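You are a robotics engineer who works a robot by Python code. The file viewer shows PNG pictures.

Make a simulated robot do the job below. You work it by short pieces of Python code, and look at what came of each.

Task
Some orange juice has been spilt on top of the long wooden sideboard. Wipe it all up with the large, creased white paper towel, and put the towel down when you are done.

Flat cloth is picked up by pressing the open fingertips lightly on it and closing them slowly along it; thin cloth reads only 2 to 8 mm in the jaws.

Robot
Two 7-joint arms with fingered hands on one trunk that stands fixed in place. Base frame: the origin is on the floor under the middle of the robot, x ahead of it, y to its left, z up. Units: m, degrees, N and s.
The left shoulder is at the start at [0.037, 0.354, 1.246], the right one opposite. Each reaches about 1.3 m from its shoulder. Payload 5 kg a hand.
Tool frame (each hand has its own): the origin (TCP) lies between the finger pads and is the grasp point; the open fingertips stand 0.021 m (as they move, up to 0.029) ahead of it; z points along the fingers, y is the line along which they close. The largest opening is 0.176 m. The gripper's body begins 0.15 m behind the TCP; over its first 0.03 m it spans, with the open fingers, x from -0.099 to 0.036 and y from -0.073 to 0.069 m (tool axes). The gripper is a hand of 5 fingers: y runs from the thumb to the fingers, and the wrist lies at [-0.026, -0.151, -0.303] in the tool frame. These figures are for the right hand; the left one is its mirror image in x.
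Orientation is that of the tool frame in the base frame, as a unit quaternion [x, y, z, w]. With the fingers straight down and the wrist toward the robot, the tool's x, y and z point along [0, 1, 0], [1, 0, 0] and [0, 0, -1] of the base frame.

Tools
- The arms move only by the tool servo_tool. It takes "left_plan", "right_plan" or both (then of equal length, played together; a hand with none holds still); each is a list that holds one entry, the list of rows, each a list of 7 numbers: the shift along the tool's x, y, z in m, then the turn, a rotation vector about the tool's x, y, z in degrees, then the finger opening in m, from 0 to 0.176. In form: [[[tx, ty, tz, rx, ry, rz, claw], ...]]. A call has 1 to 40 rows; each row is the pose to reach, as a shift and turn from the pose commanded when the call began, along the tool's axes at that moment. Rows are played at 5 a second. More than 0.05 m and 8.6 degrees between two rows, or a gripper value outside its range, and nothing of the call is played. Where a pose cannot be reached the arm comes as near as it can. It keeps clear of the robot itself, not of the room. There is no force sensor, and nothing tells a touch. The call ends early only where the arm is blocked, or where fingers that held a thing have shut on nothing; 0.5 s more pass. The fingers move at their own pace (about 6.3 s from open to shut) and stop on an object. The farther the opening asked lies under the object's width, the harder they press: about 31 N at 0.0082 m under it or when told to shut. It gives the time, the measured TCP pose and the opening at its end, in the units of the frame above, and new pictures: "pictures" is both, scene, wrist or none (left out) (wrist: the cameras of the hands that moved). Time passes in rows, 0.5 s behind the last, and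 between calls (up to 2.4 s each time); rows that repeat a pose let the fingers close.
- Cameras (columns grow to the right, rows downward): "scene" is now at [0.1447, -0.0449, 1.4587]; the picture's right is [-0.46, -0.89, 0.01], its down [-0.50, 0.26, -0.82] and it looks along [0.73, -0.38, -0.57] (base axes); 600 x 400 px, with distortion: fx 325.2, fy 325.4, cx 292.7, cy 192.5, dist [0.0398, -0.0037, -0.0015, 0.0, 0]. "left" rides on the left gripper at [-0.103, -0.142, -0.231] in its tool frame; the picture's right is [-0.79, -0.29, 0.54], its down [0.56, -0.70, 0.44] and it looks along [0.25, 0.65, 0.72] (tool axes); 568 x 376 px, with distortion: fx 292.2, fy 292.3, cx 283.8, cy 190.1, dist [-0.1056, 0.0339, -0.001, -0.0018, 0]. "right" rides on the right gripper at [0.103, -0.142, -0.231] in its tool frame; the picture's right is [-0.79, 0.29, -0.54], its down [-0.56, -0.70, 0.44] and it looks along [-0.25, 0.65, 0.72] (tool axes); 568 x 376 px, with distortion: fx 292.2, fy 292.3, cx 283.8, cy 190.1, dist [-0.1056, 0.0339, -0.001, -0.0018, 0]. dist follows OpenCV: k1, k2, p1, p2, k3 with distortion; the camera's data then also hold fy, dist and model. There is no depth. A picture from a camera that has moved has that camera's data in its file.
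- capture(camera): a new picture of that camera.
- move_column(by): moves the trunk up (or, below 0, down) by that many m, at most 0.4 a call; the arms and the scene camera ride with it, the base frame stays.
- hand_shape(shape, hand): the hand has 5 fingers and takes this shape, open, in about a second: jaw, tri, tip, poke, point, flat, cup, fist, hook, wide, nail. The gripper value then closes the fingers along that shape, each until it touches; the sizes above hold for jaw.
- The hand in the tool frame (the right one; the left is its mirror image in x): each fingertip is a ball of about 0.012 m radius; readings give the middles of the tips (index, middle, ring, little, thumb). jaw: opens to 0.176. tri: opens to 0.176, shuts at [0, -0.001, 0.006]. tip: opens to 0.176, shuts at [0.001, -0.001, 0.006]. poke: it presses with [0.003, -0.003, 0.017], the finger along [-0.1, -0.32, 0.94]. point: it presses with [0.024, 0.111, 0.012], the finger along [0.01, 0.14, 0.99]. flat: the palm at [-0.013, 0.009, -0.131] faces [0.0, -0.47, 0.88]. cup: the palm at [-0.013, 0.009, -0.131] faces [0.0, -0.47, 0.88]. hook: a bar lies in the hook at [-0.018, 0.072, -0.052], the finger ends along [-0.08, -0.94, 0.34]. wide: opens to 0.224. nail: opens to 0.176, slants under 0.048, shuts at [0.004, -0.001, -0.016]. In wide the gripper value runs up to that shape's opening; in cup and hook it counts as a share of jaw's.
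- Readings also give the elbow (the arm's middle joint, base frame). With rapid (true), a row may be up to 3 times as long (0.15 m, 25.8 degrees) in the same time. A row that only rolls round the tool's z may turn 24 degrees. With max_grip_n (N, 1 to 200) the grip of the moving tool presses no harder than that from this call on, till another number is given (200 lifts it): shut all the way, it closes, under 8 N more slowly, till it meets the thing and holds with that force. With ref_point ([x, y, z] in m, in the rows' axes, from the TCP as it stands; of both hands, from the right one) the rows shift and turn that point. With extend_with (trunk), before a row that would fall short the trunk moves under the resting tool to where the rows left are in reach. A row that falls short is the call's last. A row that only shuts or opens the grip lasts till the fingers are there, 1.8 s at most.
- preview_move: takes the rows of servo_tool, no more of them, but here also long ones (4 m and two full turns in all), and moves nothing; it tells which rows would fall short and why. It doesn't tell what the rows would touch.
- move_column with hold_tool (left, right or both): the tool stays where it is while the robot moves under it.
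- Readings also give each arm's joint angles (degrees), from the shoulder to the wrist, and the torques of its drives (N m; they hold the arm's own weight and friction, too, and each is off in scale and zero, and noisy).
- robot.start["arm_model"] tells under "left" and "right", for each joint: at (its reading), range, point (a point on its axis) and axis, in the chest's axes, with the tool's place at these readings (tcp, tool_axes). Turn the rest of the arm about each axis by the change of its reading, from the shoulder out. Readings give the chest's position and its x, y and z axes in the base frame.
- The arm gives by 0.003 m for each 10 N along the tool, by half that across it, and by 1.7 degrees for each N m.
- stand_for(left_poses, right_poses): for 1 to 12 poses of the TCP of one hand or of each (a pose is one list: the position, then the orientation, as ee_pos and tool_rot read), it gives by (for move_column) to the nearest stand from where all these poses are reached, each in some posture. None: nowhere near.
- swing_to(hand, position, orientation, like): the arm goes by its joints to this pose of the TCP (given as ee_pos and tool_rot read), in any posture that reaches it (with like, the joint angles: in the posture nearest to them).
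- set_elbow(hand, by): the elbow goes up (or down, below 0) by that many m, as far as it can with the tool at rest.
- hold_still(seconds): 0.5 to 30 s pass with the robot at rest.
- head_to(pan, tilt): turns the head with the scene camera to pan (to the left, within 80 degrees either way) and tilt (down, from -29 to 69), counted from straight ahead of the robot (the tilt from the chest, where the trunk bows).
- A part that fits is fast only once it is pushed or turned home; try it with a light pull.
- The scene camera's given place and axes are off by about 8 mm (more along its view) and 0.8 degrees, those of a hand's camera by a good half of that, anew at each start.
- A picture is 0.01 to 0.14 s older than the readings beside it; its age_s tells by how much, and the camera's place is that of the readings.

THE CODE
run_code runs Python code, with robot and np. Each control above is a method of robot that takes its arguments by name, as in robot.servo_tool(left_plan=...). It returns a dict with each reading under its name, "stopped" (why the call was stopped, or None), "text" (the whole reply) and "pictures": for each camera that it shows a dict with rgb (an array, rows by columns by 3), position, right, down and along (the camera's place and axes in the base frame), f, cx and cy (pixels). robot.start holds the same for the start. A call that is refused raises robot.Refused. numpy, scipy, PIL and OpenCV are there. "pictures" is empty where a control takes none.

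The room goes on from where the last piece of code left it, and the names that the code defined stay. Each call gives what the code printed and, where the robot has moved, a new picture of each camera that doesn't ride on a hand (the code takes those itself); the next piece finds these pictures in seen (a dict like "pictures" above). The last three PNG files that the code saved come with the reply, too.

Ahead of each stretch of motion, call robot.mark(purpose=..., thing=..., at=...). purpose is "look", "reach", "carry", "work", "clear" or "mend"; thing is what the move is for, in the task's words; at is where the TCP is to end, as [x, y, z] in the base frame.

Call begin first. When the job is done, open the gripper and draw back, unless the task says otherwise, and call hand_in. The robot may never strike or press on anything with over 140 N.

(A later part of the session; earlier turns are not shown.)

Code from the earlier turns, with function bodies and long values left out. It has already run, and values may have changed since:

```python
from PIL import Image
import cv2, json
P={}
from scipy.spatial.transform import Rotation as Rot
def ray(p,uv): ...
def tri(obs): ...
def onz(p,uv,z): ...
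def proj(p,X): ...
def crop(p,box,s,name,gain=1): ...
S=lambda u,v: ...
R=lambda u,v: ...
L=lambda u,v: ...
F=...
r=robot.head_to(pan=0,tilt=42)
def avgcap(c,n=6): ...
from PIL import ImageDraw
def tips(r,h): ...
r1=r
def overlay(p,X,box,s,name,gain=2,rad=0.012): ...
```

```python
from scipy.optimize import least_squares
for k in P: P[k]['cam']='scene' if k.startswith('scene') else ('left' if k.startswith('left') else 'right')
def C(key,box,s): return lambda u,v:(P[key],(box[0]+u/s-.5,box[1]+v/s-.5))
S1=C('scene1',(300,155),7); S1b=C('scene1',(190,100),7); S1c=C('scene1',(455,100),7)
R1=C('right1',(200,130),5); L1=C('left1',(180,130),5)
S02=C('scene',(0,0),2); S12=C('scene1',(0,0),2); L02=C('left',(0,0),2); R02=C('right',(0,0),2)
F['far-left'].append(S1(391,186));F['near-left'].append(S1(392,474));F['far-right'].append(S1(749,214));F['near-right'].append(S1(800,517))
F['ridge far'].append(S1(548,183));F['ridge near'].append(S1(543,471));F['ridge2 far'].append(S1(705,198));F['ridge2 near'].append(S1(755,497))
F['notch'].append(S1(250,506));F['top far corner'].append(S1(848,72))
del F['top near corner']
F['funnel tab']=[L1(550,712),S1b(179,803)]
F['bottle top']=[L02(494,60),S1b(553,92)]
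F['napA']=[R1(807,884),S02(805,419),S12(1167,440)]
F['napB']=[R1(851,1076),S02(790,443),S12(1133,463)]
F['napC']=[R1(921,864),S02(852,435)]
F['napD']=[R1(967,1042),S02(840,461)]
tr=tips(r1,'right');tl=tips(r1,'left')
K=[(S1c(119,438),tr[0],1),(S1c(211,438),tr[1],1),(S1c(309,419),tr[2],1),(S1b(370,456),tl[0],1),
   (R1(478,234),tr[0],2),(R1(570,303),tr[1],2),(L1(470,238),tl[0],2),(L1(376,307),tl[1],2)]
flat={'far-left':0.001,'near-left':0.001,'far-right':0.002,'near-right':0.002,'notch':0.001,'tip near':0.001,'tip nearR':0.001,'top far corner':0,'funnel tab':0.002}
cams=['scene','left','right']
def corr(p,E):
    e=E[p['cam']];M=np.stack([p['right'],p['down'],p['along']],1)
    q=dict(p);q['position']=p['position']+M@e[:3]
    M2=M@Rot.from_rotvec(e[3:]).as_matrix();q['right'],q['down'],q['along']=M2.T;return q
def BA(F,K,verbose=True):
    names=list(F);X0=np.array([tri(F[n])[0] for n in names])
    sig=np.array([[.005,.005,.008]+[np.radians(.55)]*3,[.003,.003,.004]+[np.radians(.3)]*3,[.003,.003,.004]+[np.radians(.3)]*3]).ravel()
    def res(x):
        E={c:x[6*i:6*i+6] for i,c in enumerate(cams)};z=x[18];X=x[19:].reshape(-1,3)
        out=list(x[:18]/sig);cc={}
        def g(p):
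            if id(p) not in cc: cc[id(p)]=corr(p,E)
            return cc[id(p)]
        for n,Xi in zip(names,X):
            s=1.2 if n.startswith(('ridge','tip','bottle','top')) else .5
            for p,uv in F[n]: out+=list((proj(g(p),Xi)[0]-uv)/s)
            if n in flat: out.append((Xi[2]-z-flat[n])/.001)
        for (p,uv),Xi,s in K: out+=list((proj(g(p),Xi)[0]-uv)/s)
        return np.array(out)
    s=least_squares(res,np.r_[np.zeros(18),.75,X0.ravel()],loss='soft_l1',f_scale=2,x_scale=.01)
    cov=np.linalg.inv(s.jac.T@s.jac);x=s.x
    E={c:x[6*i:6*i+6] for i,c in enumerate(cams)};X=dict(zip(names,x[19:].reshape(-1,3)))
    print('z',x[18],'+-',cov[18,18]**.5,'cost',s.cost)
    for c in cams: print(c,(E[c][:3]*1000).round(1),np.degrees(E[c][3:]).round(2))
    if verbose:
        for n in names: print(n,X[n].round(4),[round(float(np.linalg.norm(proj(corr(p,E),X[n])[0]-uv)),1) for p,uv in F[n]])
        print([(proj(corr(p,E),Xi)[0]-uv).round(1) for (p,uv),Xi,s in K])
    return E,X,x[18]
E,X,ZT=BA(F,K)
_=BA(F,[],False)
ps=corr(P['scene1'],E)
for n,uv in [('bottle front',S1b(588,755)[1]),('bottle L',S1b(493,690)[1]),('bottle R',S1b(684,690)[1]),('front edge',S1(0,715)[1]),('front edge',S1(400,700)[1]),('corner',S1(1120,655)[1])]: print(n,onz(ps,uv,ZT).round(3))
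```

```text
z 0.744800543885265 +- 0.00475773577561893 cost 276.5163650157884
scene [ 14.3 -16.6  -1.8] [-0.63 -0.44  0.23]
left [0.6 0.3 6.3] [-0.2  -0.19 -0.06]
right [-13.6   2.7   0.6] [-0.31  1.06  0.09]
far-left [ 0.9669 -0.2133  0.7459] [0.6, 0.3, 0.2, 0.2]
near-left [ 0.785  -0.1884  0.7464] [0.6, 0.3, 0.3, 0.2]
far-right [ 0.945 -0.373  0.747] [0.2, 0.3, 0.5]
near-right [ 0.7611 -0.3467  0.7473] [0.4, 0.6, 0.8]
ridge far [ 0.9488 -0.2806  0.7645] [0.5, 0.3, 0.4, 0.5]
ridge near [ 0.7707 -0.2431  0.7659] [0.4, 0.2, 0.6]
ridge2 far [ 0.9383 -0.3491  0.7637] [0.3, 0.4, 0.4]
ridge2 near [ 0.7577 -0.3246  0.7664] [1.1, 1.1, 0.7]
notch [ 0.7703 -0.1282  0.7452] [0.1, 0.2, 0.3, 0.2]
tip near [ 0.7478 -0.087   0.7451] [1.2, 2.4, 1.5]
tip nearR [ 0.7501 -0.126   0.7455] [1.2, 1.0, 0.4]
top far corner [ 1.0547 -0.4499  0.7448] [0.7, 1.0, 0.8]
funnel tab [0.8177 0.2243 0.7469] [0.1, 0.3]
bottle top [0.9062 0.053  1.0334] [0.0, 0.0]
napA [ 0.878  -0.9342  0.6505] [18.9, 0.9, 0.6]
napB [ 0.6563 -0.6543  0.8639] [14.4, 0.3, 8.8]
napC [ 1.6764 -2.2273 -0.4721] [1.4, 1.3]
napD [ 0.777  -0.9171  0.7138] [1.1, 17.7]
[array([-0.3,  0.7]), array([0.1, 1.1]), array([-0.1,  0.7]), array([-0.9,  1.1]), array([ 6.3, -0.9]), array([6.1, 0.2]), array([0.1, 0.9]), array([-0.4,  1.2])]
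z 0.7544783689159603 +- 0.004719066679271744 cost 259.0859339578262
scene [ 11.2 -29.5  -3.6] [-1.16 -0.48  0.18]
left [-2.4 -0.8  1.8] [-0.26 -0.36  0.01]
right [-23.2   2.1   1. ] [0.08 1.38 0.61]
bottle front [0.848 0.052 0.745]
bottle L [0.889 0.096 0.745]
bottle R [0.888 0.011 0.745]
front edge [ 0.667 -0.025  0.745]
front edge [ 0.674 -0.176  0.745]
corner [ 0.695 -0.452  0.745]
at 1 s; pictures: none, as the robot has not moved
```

```python
F['napA']=[R1(921,864),S02(805,419),S12(1167,440)]
F['napB']=[R1(807,884),S02(790,443),S12(1133,463)]
F['napC']=[R1(967,1042),S02(852,435)]
F['napD']=[R1(851,1076),S02(840,461)]
E,X,ZT=BA(F,K)
_=BA(F,[],False)
ps=corr(P['scene1'],E)
for n,uv in [('bottle front',S1b(588,755)[1]),('bottle L',S1b(493,690)[1]),('bottle R',S1b(684,690)[1]),('front edge',S1(0,715)[1]),('front edge',S1(400,700)[1]),('corner',S1(1120,655)[1])]: print(n,onz(ps,uv,ZT).round(3))
```

```text
z 0.746997312774062 +- 0.0041227918432844 cost 13.186437436631177
scene [ 5.5 -2.7 -1. ] [0.15 0.04 0.06]
left [0.1 1.7 4.6] [-0.14 -0.15 -0.11]
right [ 0.   1.2 -5.1] [-0.56  0.01 -0.03]
far-left [ 0.9648 -0.213   0.7482] [0.3, 0.4, 0.2, 0.2]
near-left [ 0.7829 -0.1878  0.7484] [0.4, 0.2, 0.3, 0.3]
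far-right [ 0.9438 -0.3737  0.7491] [0.3, 0.2, 0.2]
near-right [ 0.7598 -0.3476  0.749 ] [0.5, 0.3, 0.1]
ridge far [ 0.9476 -0.2808  0.766 ] [0.7, 0.2, 0.1, 0.3]
ridge near [ 0.7715 -0.2431  0.764 ] [0.3, 0.1, 0.4]
ridge2 far [ 0.9391 -0.3502  0.7639] [0.3, 0.2, 0.2]
ridge2 near [ 0.7606 -0.3264  0.7614] [0.8, 0.7, 0.4]
notch [ 0.7677 -0.1273  0.7478] [0.6, 0.1, 0.2, 0.3]
tip near [ 0.7452 -0.0859  0.7476] [0.6, 1.3, 1.0]
tip nearR [ 0.7477 -0.1251  0.7478] [0.9, 0.5, 0.1]
top far corner [ 1.0536 -0.4507  0.747 ] [0.5, 0.6, 0.3]
funnel tab [0.8152 0.2237 0.7491] [0.1, 0.2]
bottle top [0.8897 0.0531 1.0398] [0.2, 0.6]
napA [ 0.9215 -0.9924  0.6104] [0.1, 0.1, 0.2]
napB [ 0.862  -0.8941  0.6207] [0.6, 0.6, 0.3]
napC [ 0.8217 -1.0226  0.629 ] [0.4, 0.6]
napD [ 0.7696 -0.9341  0.6307] [0.1, 0.2]
[array([ 0.1, -0.1]), array([0.3, 0.3]), array([ 0., -0.]), array([-0.3,  0.3]), array([ 0. , -0.7]), array([-0.1,  0.1]), array([0.3, 0.1]), array([-0. ,  0.3])]
z 0.7465863868142546 +- 0.004919837591984107 cost 12.806289137367155
scene [ 5.3 -3.7 -1. ] [0.13 0.03 0.06]
left [-0.3  1.3  5. ] [-0.13 -0.18 -0.1 ]
right [ 0.2  1.1 -4.7] [-0.51  0.03 -0.  ]
bottle front [0.845 0.052 0.747]
bottle L [0.886 0.096 0.747]
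bottle R [0.886 0.011 0.747]
front edge [ 0.664 -0.024  0.747]
front edge [ 0.671 -0.174  0.747]
corner [ 0.693 -0.449  0.747]
at 1 s; pictures: none, as the robot has not moved
```

```python
R0=Rot.from_matrix(np.array([[0,1,0],[1,0,0],[0,0,-1]]).T)
def Ry(yaw): return Rot.from_euler('z',yaw,degrees=True)*R0
cmd={'p':np.array(r1['right_ee_pos']),'R':Rot.from_quat(r1['right_tool_rot']),'g':0.176}
def rows_of(poses):
    Ri=cmd['R'].inv()
    return [[*map(float,Ri.apply(np.array(p)-cmd['p'])),*map(float,np.degrees((Ri*Rr).as_rotvec())),float(g)] for p,Rr,g in poses]
def prev(poses):
    r=robot.preview_move(right_plan=[rows_of(poses)]);print(r['text']);return r
def go(poses,**kw):
    global last
    r=robot.servo_tool(right_plan=[rows_of(poses)],**kw)
    cmd['p'],cmd['R'],cmd['g']=np.array(poses[-1][0],float),poses[-1][1],poses[-1][2]
    last=r
    print('stopped',r['stopped'],'t',r['clock'])
    print('pos',r['right_ee_pos'],'err mm',((np.array(r['right_ee_pos'])-cmd['p'])*1000).round(1),'rot err',np.degrees((cmd['R'].inv()*Rot.from_quat(r['right_tool_rot'])).as_rotvec()).round(2))
    print('gap',r['right_finger_gap'],r['right_fingertips']);print('q',r['right_joint angles'],'tau',r['right_joint torques'],'elbow',r['right_elbow'])
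    if r['stopped']: print(r['text'])
    return r
def topview(p,z,x0=.62,x1=1.02,y0=-.45,y1=.12,s=2000,gain=1.5):
    xs=np.arange(x1,x0,-1/s);ys=np.arange(y1,y0,-1/s)
    G=np.stack(np.meshgrid(xs,ys,indexing='ij'),-1).reshape(-1,2)
    Xw=np.c_[G,np.full(len(G),z)]-p['position']
    Y=np.stack([Xw@p['right'],Xw@p['down'],Xw@p['along']],1)
    a,b=Y[:,0]/Y[:,2],Y[:,1]/Y[:,2];r2=a*a+b*b;k1,k2,p1,p2,k3=p['dist']
    f=1+k1*r2+k2*r2*r2
    u=(a*f+2*p1*a*b+p2*(r2+2*a*a))*p['f']+p['cx'];v=(b*f+p1*(r2+2*b*b)+2*p2*a*b)*p['fy']+p['cy']
    u[Y[:,2]<=0]=-9
    im=cv2.remap(p['rgb'],u.reshape(len(xs),-1).astype(np.float32),v.reshape(len(xs),-1).astype(np.float32),cv2.INTER_CUBIC)
    im=Image.fromarray(np.clip(im*float(gain),0,255).astype(np.uint8));d=ImageDraw.Draw(im)
    for x in np.arange(np.ceil(x0*20)/20,x1,.05):
        d.text((0,(x1-x)*s),f'{x:.2f}',fill='yellow')
        for y in np.arange(np.ceil(y0*20)/20,y1,.05):
            uu,vv=(y1-y)*s,(x1-x)*s;d.line([uu-3,vv,uu+3,vv],fill='cyan');d.line([uu,vv-3,uu,vv+3],fill='cyan');d.text((uu,0),f'{y:.2f}',fill='yellow')
    return im
topview(ps,ZT).save('a.png')
prev([([.85,-.268,.83],Ry(80),.06),([.85,-.268,.77],Ry(80),.06),([.85,-.268,.85],Ry(80),0),([.85,-.11,.77],Ry(10),0),([.71,-.11,.77],Ry(10),0),([.72,-.06,.77],Ry(10),0),([.83,-.06,.77],Ry(10),0)])
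```

```text
every row is in reach
right fingertips at the last pose, as now bent (base frame): [[0.926, -0.032, 0.764], [0.931, -0.062, 0.763], [0.938, -0.09, 0.77], [0.939, -0.117, 0.802], [0.73, -0.078, 0.765]]
at 1 s; pictures: scene, a.png
```

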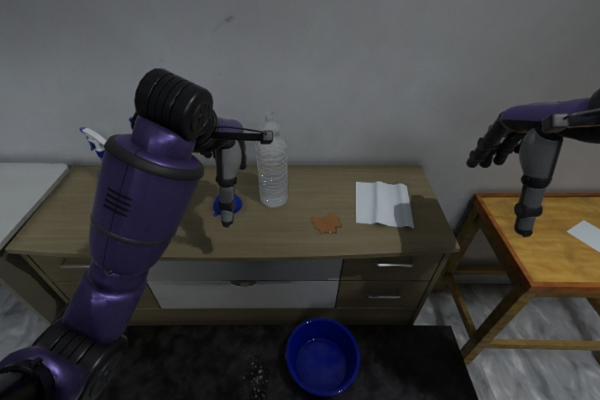

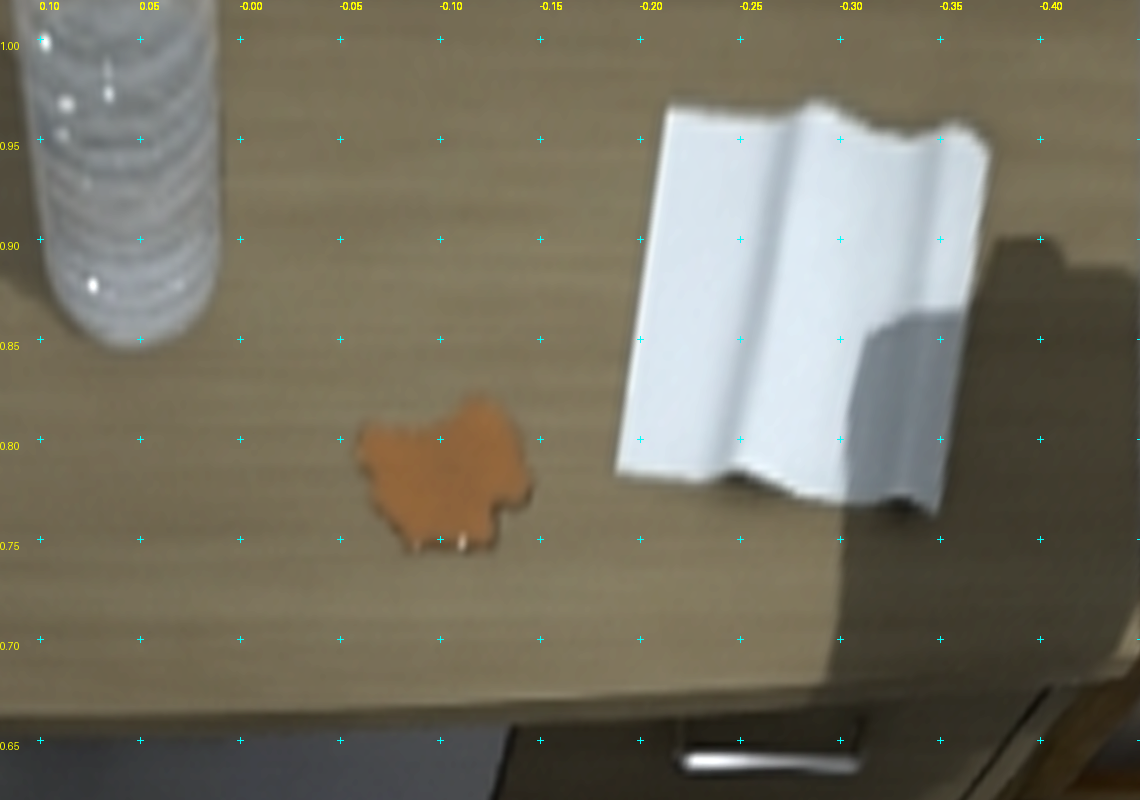

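```python
def ease(t): return t*t*(3-2*t)
robot.mark(purpose='reach',thing='large, creased white paper towel',at=[0.852,-0.268,0.773])
p0=cmd['p'].copy();p1=np.array([.852,-.268,.815]);pc=np.array([.852,-.268,.95]);N=20
poses=[]
for i in range(1,N+1):
    t=ease(i/N);poses.append(((1-t)**2*p0+2*t*(1-t)*pc+t*t*p1,Ry(80*ease(min(1,i/(N-2)))),max(.066,.176-.11*i/(N-2))))
r2=go(poses)
P['right2']=avgcap('right');P['right2']['cam']='right'
P['scene2']=avgcap('scene');P['scene2']['cam']='scene'
P['left2']=avgcap('left');P['left2']['cam']='left'
overlay(corr(P['right2'],E),np.r_[tips(r2,'right'),[X[n] for n in ['far-left','near-left','near-right','notch','ridge near']]],(0,0,568,376),2,'a.png',1.3)
overlay(corr(P['scene2'],E),tips(r2,'right'),(300,115,470,265),7,'b.png',1.5)
crop(P['left2'],(0,0,568,376),2,'c.png',1.4)
```

```text
stopped None t 6.5
pos [0.8507, -0.2696, 0.8162] err mm [-1.3 -1.6  1.2] rot err [ 0.43 -0.38  0.21]
gap 0.0663 [[0.0102, 0.0451, 0.0074], [-0.0188, 0.0455, 0.0073], [-0.0479, 0.0466, -0.0003], [-0.0742, 0.0503, -0.0204], [0.0006, -0.0466, 0.0044]]
q [59.1, 30.2, -40.3, 74.9, 80.5, -84.0, -51.9] tau [68.21, 8.02, 32.11, 22.03, 4.53, 3.57, -0.44] elbow [0.4164, -0.5854, 1.0165]
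a.png 564 421
a.png 605 448
a.png 653 468
a.png 712 475
a.png 525 581
a.png 656 505
a.png 433 367
a.png 293 618
a.png 438 287
a.png 396 425
b.png 476 540
b.png 476 493
b.png 477 436
b.png 476 361
b.png 705 544
at 6 s; pictures: scene, a.png, b.png, c.png
```

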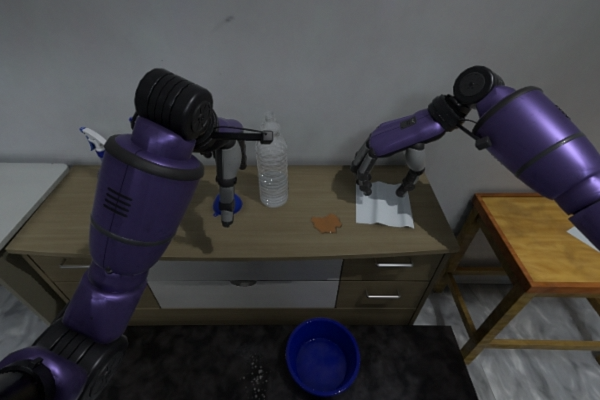

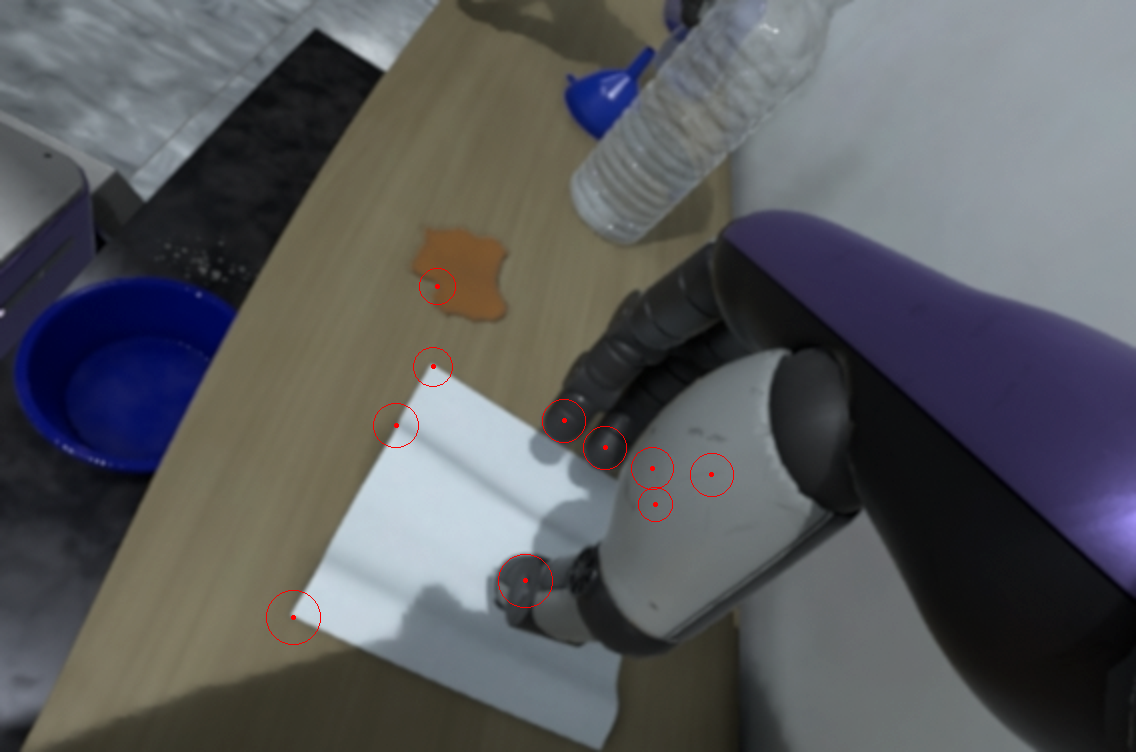

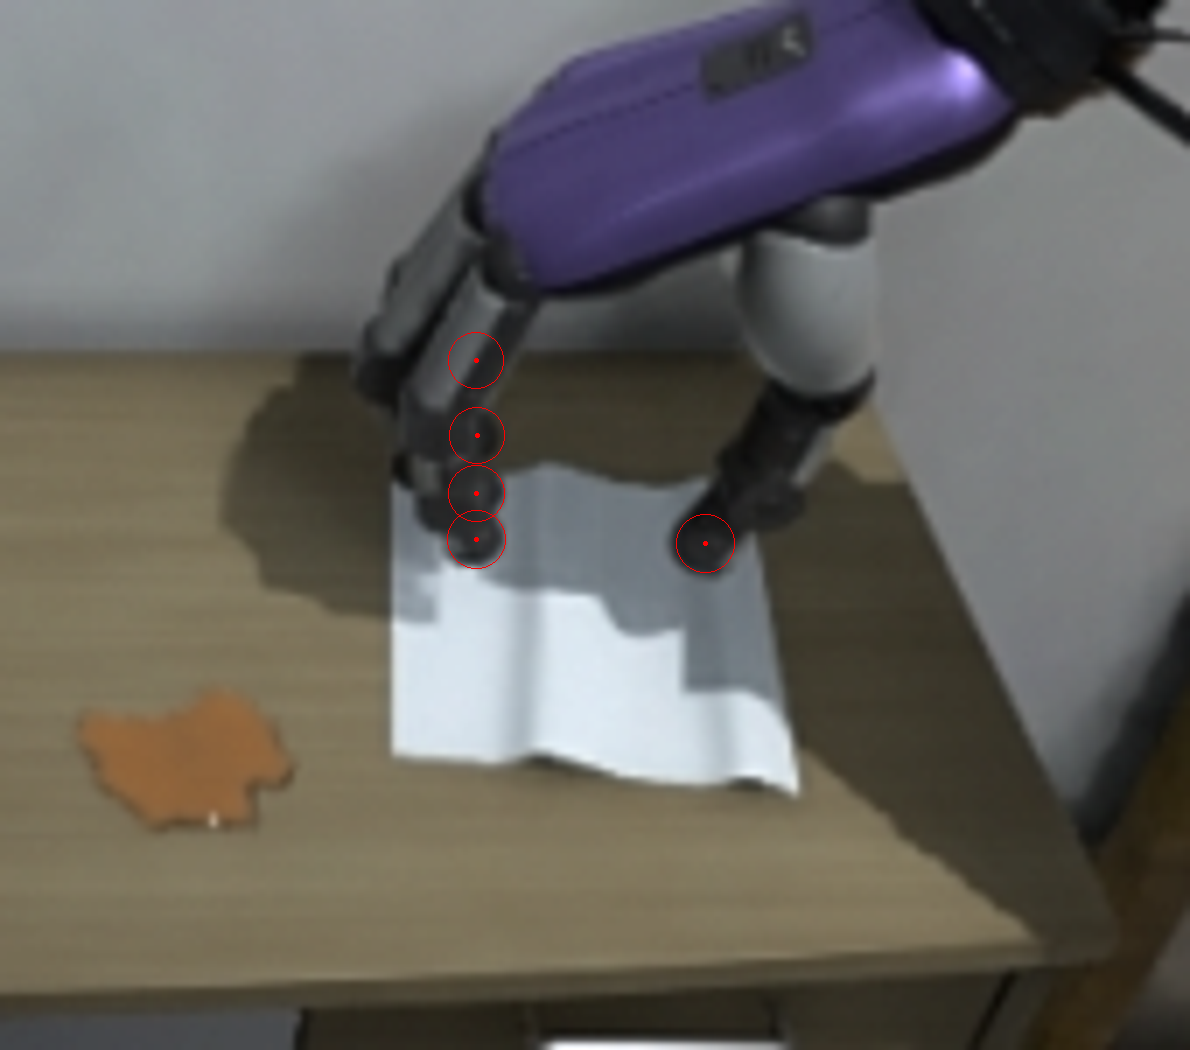

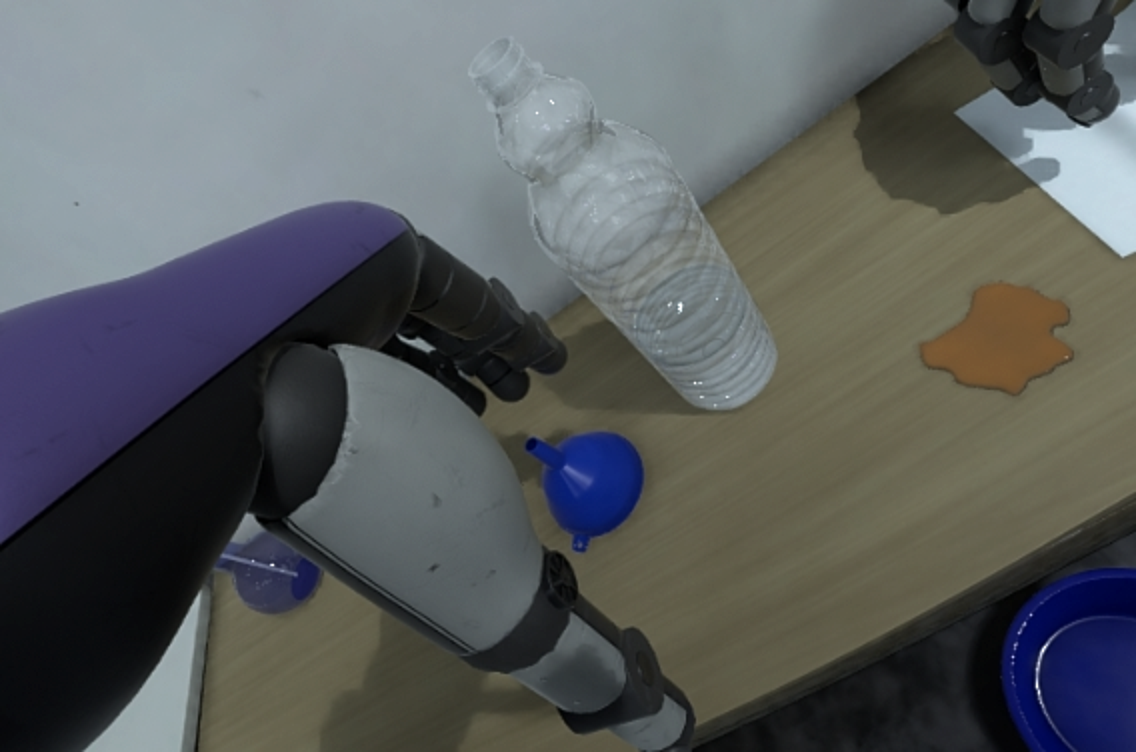

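```python
crop(P['right2'],(130,100,290,220),7,'a.png',1.3)
crop(P['right2'],(130,256,330,376),6,'b.png',1.3)
crop(P['right2'],(260,10,350,80),8,'c.png',1.3)
print({k:v for k,v in P['right2'].items() if k!='rgb'})
print(np.array(r2['right_ee_pos'])+Rot.from_quat(r2['right_tool_rot']).apply([.103,-.142,-.231]))
```

```text
{'position': array([ 0.7235, -0.3885,  1.0485]), 'right': array([0.8272, 0.1472, 0.5423]), 'down': array([ 0.4254, -0.7945, -0.4334]), 'along': array([ 0.3671,  0.5892, -0.7198]), 'f': 292.2, 'cx': 283.8, 'cy': 190.1, 'fy': 292.3, 'dist': array([-0.1056,  0.0339, -0.001 , -0.0018,  0.    ]), 'model': 'radial', 'age_s': 0.035, 'cam': 'right'}
[ 0.72293835 -0.38912288  1.04755523]
at 6 s; pictures: a.png, b.png, c.png
```

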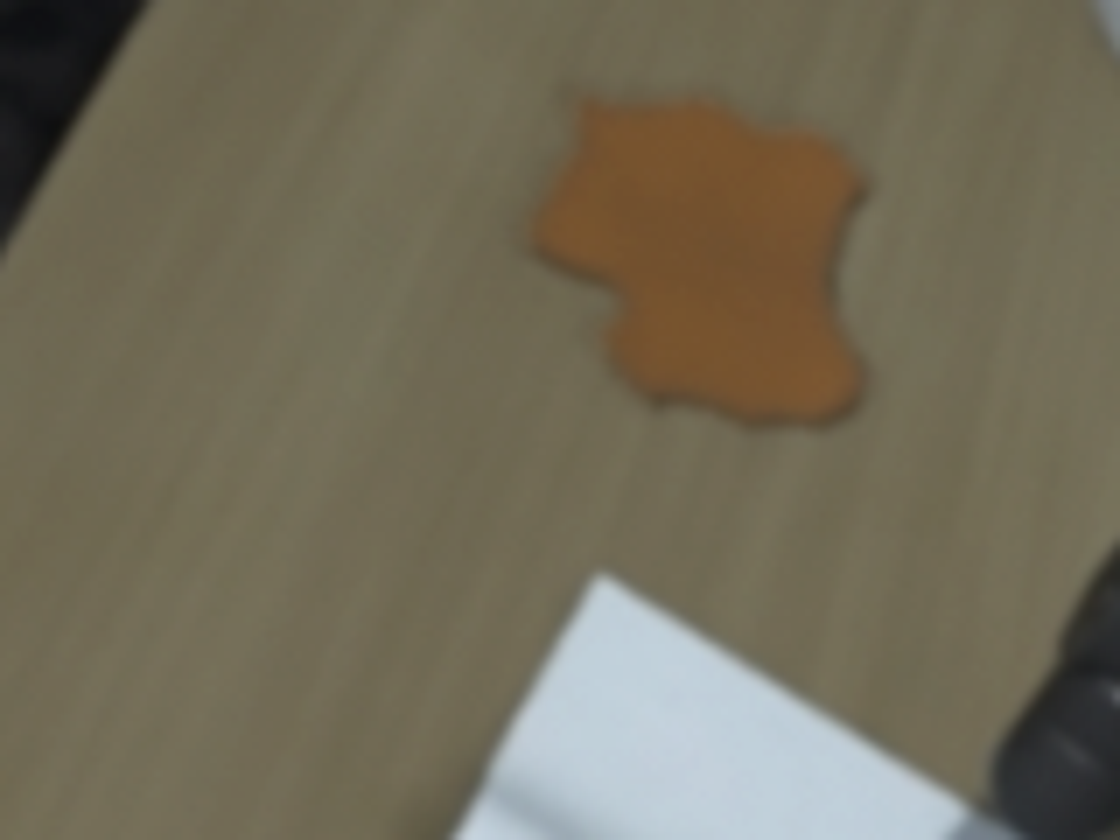

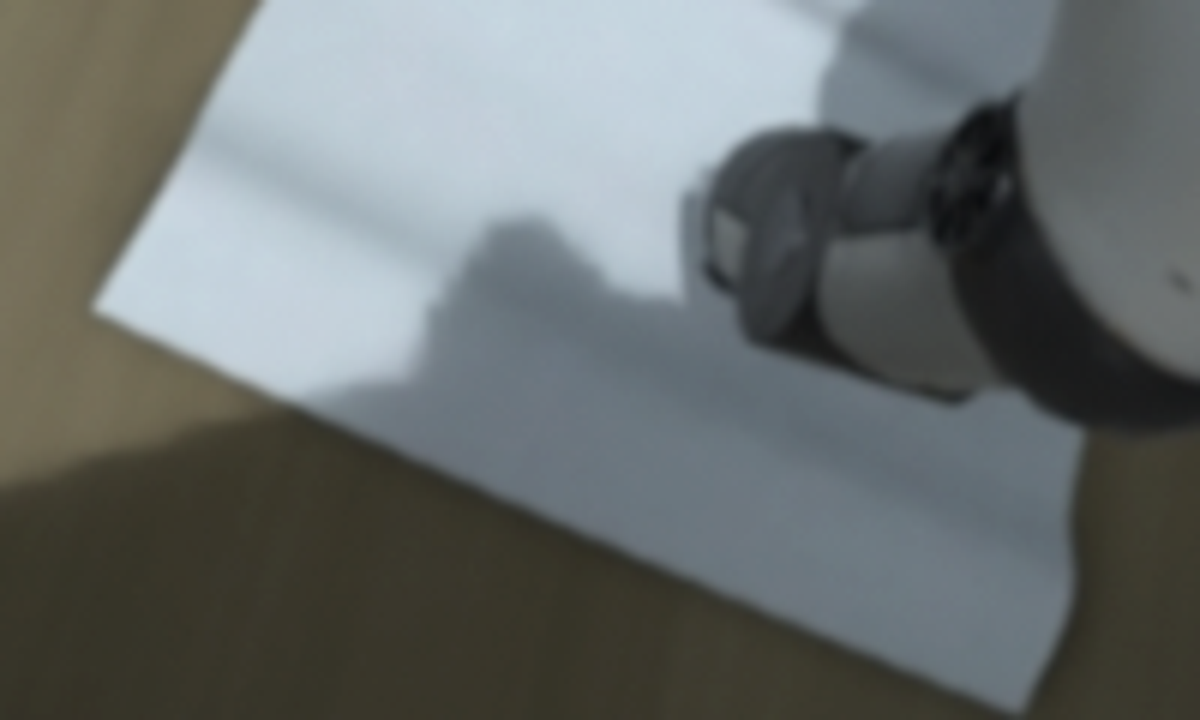

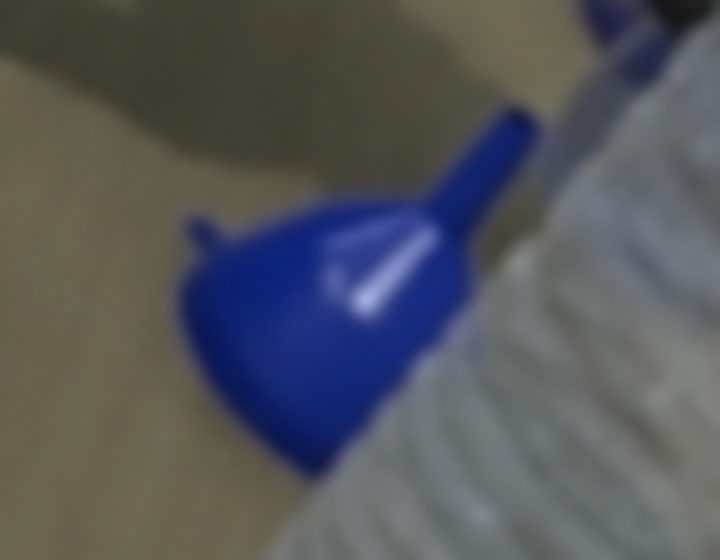

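```python
Ra=C('right2',(130,100),7);Rb=C('right2',(130,256),6);Rc=C('right2',(260,10),8)
F['near-left'].append(Ra(599,568));F['notch'].append(Ra(622,292));F['tip near'].append(Ra(584,98));F['tip nearR'].append(Ra(532,240))
F['near-right'].append(Rb(87,308));F['far-right'].append(Rb(1024,718));F['funnel tab'].append(Rc(203,232))
F['funnel top']=[Rc(522,121),L1(429,463)]
E,X,ZT=BA(F,K)
```

```text
z 0.748848453302497 +- 0.0015982845475445047 cost 18.352569219583202
scene [ 5.5 -3.4 -0.6] [0.1  0.08 0.09]
left [0.4 2.1 4. ] [-0.13 -0.06 -0.13]
right [ 1.4  1.3 -6.4] [-0.58 -0.12 -0.1 ]
far-left [ 0.9623 -0.2129  0.75  ] [0.3, 0.4, 0.2, 0.2]
near-left [ 0.7808 -0.1875  0.7507] [0.2, 0.4, 0.4, 0.2, 0.4]
far-right [ 0.9402 -0.3739  0.7509] [0.5, 0.5, 0.3, 0.5]
near-right [ 0.7578 -0.3479  0.7507] [0.6, 0.1, 0.3, 0.2]
ridge far [ 0.9454 -0.2807  0.7675] [0.7, 0.2, 0.2, 0.3]
ridge near [ 0.7699 -0.2432  0.7654] [0.3, 0.1, 0.4]
ridge2 far [ 0.9369 -0.35    0.7655] [0.4, 0.3, 0.2]
ridge2 near [ 0.7594 -0.3264  0.7624] [0.8, 0.7, 0.4]
notch [ 0.766  -0.1273  0.7499] [0.8, 0.2, 0.1, 0.4, 0.6]
tip near [ 0.744  -0.086   0.7495] [0.5, 1.3, 1.1, 1.0]
tip nearR [ 0.7464 -0.1253  0.7496] [1.0, 0.5, 0.3, 0.7]
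top far corner [ 1.0505 -0.45    0.7489] [0.6, 0.7, 0.3]
funnel tab [0.8133 0.222  0.7506] [0.1, 0.1, 0.3]
bottle top [0.8905 0.0527 1.0391] [0.2, 0.5]
napA [ 0.9239 -0.997   0.6064] [0.0, 0.1, 0.1]
napB [ 0.863  -0.8966  0.6185] [0.7, 0.5, 0.3]
napC [ 0.8232 -1.0266  0.6258] [0.4, 0.6]
napD [ 0.7703 -0.9367  0.6286] [0.1, 0.1]
funnel top [0.856  0.1937 0.8356] [0.2, 0.1]
[array([-0.1, -0.2]), array([0.2, 0.2]), array([-0.1, -0.1]), array([-0.6,  0.2]), array([-0.4, -0.8]), array([-0.6, -0. ]), array([-0.3, -0.2]), array([-0.7,  0.1])]
at 6 s; pictures: none, as the robot has not moved
```

```python
AM=robot.start['arm_model']['right']
def jac(r):
    q=np.array(r['right_joint angles'])-np.array(AM['at'])
    pts=np.array(AM['point'],float);ax=np.array(AM['axis'],float);tcp=np.array(AM['tcp'],float)
    for i in range(7):
        Rr=Rot.from_rotvec(ax[i]*np.radians(q[i]));o=pts[i].copy()
        if i<6: pts[i+1:]=Rr.apply(pts[i+1:]-o)+o;ax[i+1:]=Rr.apply(ax[i+1:])
        tcp=Rr.apply(tcp-o)+o
    Cm=np.array(r['chest axes']).T
    return Cm@np.cross(ax,tcp-pts).T, Cm@tcp+np.array(r['chest position'])
def look(tag,box=(270,130,450,270)):
    for c in cams: P[c+tag]=avgcap(c,4);P[c+tag]['cam']=c
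    crop(P['right'+tag],(0,0,568,376),2,'a.png',1.3)
    crop(P['scene'+tag],box,6,'b.png',1.5)
    crop(P['left'+tag],(308,0,568,300),3,'c.png',1.4)
p0=cmd['p'].copy();p1=np.array([.851,-.268,.768])
r3=go([(p0+(p1-p0)*t,Ry(80),.066) for t in [.12,.35,.58,.76,.88,.95,1]])
print(jac(r3)[0].round(2),jac(r3)[1])
look('3')
```

```text
stopped None t 8.3
pos [0.8511, -0.2679, 0.7719] err mm [0.1 0.1 3.9] rot err [ 0.1  -0.12  0.1 ]
gap 0.0663 [[0.0102, 0.0451, 0.0074], [-0.0188, 0.0455, 0.0073], [-0.0479, 0.0466, -0.0003], [-0.0742, 0.0503, -0.0204], [0.0006, -0.0466, 0.0044]]
q [56.7, 29.4, -40.4, 72.8, 79.8, -81.7, -54.8] tau [63.27, 8.16, 28.19, 19.96, 3.82, 2.96, -0.53] elbow [0.4121, -0.5795, 0.9969]
[[ 0.46  0.07  0.27 -0.09 -0.16  0.3  -0.06]
 [-0.   -0.92 -0.1   0.34  0.27  0.14  0.03]
 [ 0.8  -0.05  0.45  0.31  0.13  0.07  0.01]] [ 0.83969813 -0.26746768  0.78407529]
at 8 s; pictures: scene, a.png, b.png, c.png
```

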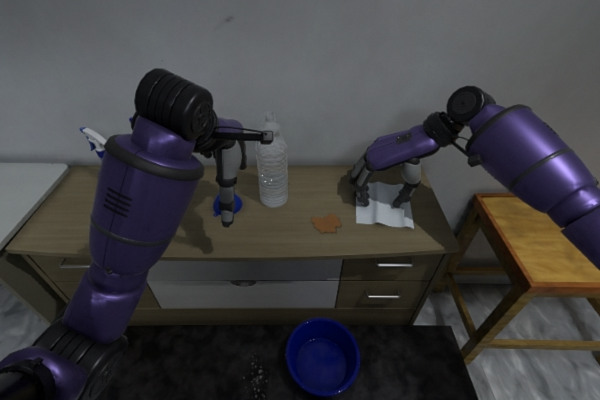

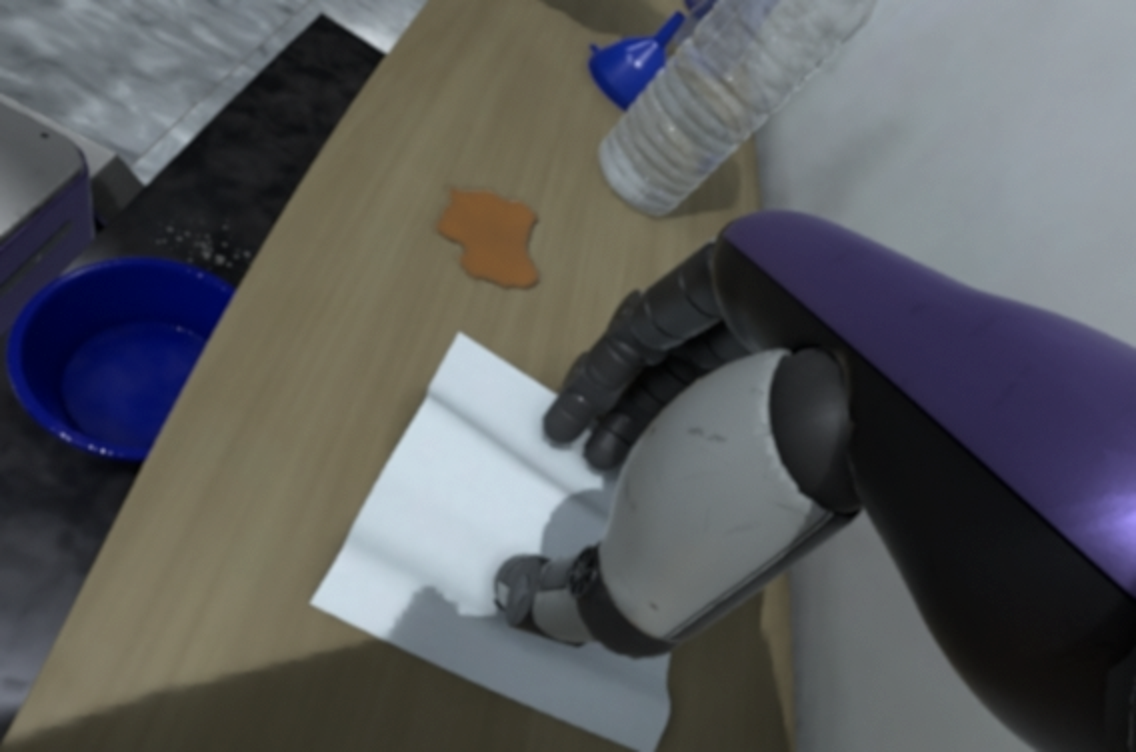

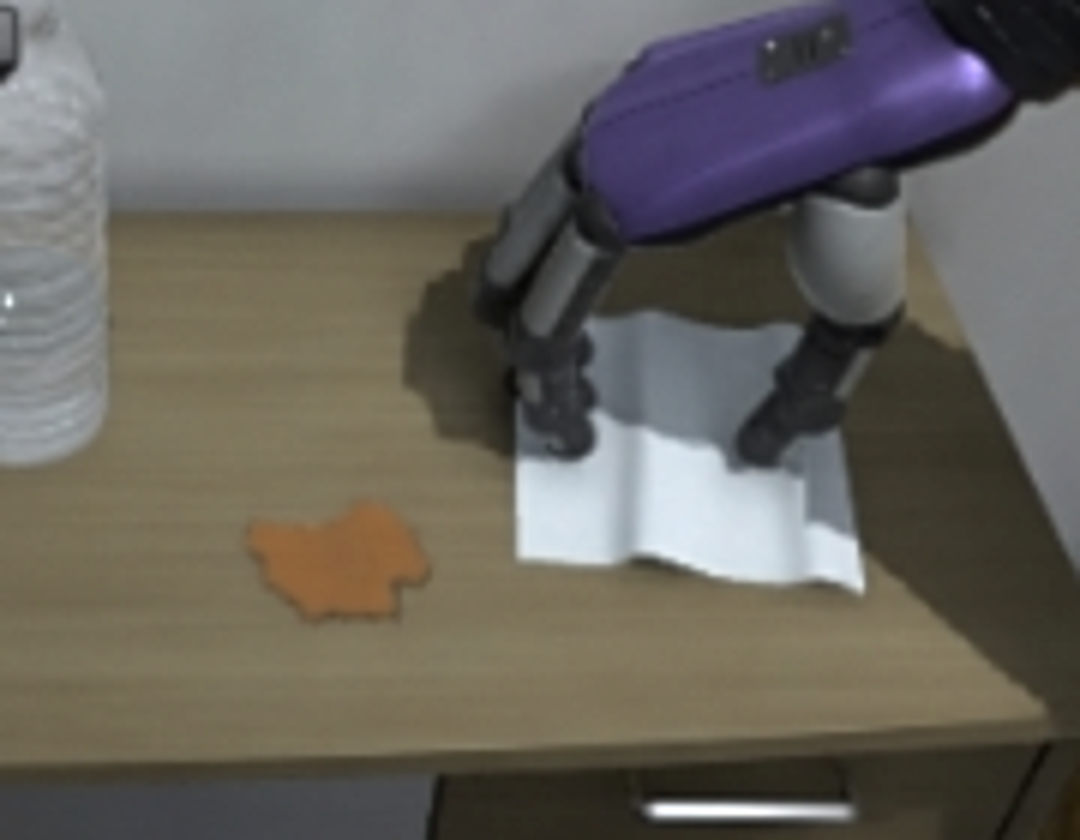

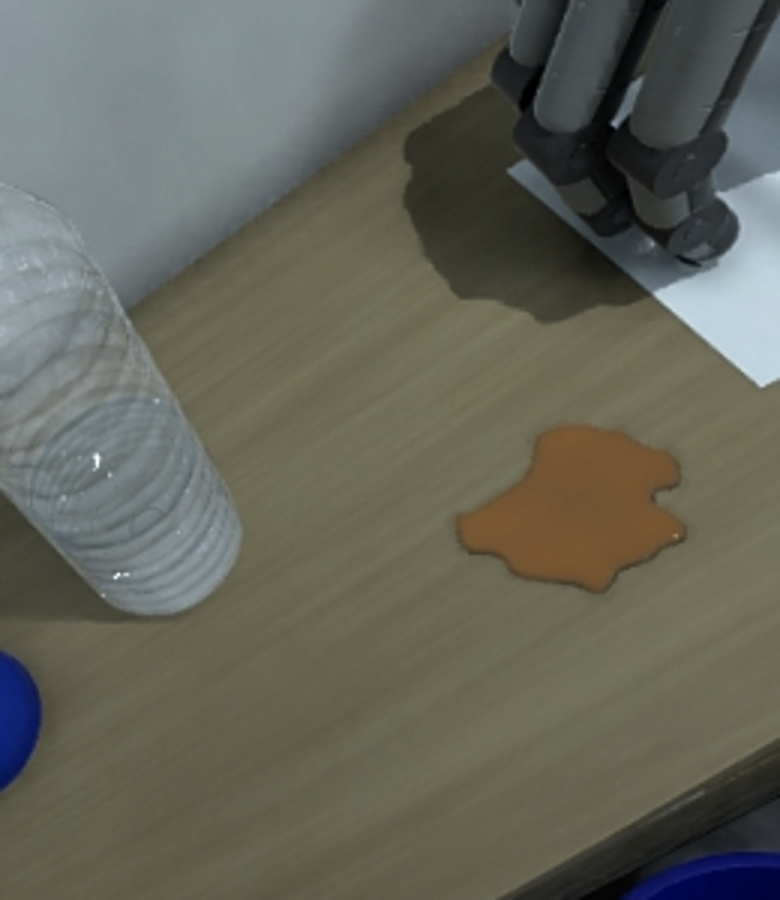

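```python
pg=np.array([.851,-.268,.769])
r4=go([(pg,Ry(80),g) for g in list(np.linspace(.061,.016,10))+[0,0]])
look('4')
```

```text
stopped None t 12.0
pos [0.8511, -0.2684, 0.7716] err mm [ 0.1 -0.4  2.6] rot err [ 0.22 -0.13  0.21]
gap 0.0127 [[0.0105, 0.0192, 0.007], [-0.0183, 0.0147, 0.0038], [-0.0479, 0.0159, 0.0007], [-0.0751, 0.02, -0.0209], [0.0029, -0.0031, -0.0003]]
q [56.7, 29.5, -40.5, 72.9, 79.7, -81.6, -54.7] tau [64.0, 6.86, 28.13, 21.05, 4.39, 2.89, -0.49] elbow [0.4121, -0.5795, 0.9969]
at 12 s; pictures: scene, a.png, b.png, c.png
```

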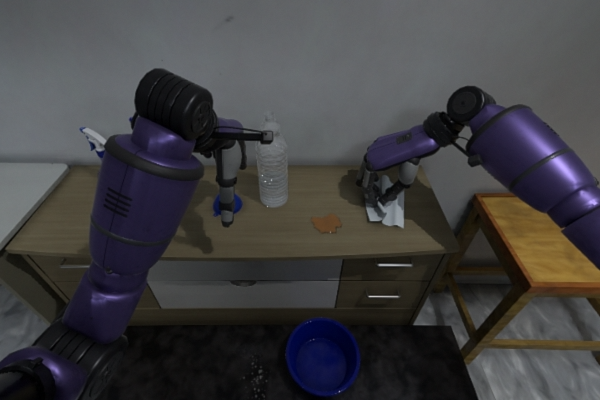

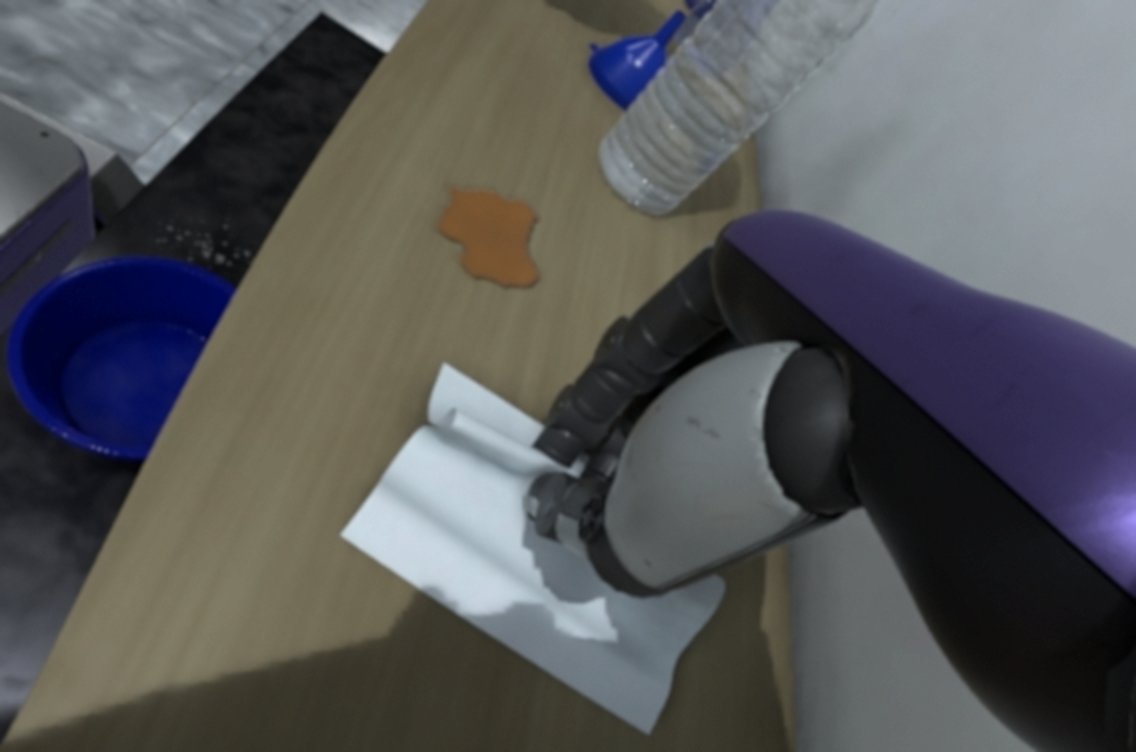

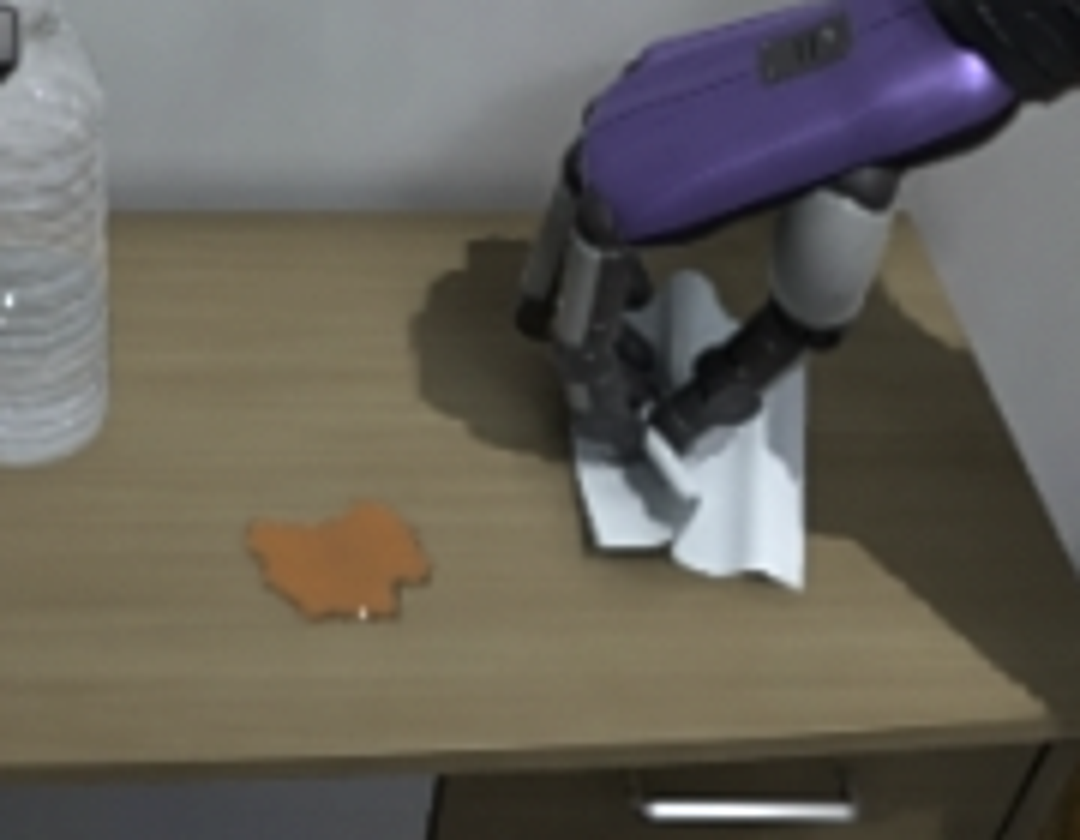

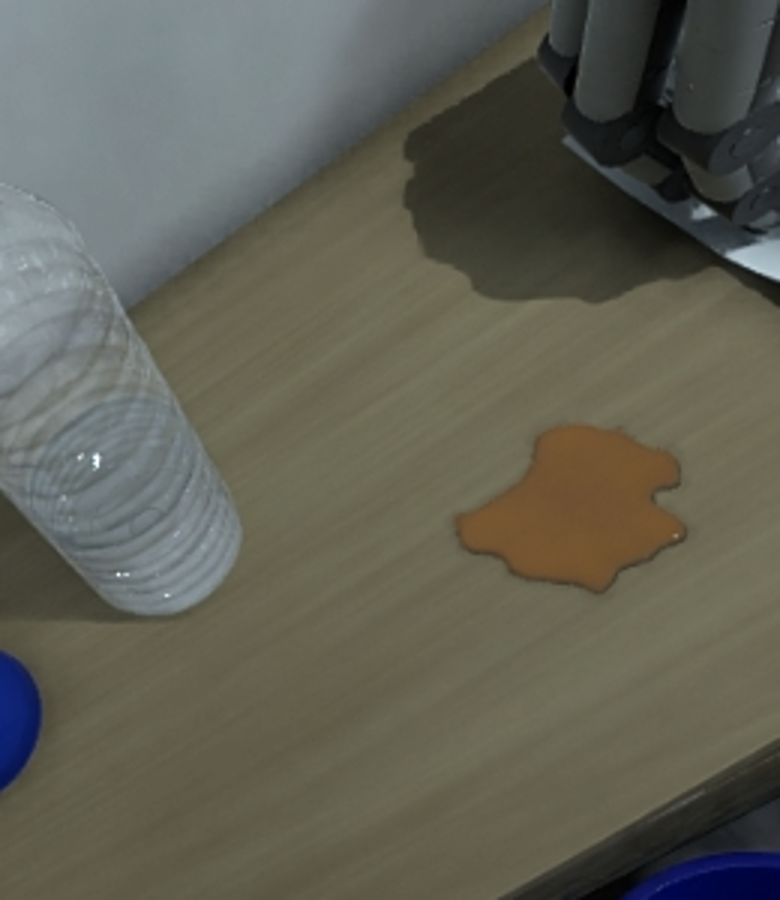

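```python
robot.mark(purpose='carry',thing='large, creased white paper towel',at=[0.718,-0.105,0.80])
def bez(c,t):
    c=[np.array(x,float) for x in c]
    while len(c)>1: c=[a*(1-t)+b*t for a,b in zip(c[:-1],c[1:])]
    return c[0]
N=18
ctrl=[pg,[.851,-.268,.85],[.80,-.21,.84],[.718,-.105,.84],[.718,-.105,.80]]
poses=[(bez(ctrl,ease(i/N)*.6+.4*i/N),Ry(80-70*ease(np.clip((i-2)/(N-3),0,1))),0) for i in range(1,N+1)]
pr=prev(poses)
if 'every row' in pr['text']:
    r5=go(poses)
    look('5',(240,140,420,280))
```

```text
every row is in reach
right fingertips at the last pose, as now bent (base frame): [[0.735, -0.093, 0.792], [0.734, -0.122, 0.797], [0.742, -0.15, 0.8], [0.749, -0.176, 0.821], [0.714, -0.103, 0.799]]
stopped None t 16.2
pos [0.7181, -0.1055, 0.7997] err mm [ 0.1 -0.5 -0.3] rot err [ 0.03 -0.32  0.02]
gap 0.0093 [[0.0108, 0.019, 0.0066], [-0.0185, 0.012, 0.0042], [-0.0477, 0.0152, 0.0], [-0.0752, 0.0165, -0.0216], [0.0029, -0.0031, -0.0003]]
q [44.7, 22.9, -49.4, 115.9, 20.9, -94.9, 46.4] tau [53.79, -2.91, 28.8, 23.28, -3.61, 4.0, -0.3] elbow [0.3628, -0.5217, 0.905]
at 17 s; pictures: scene, a.png, b.png, c.png
```

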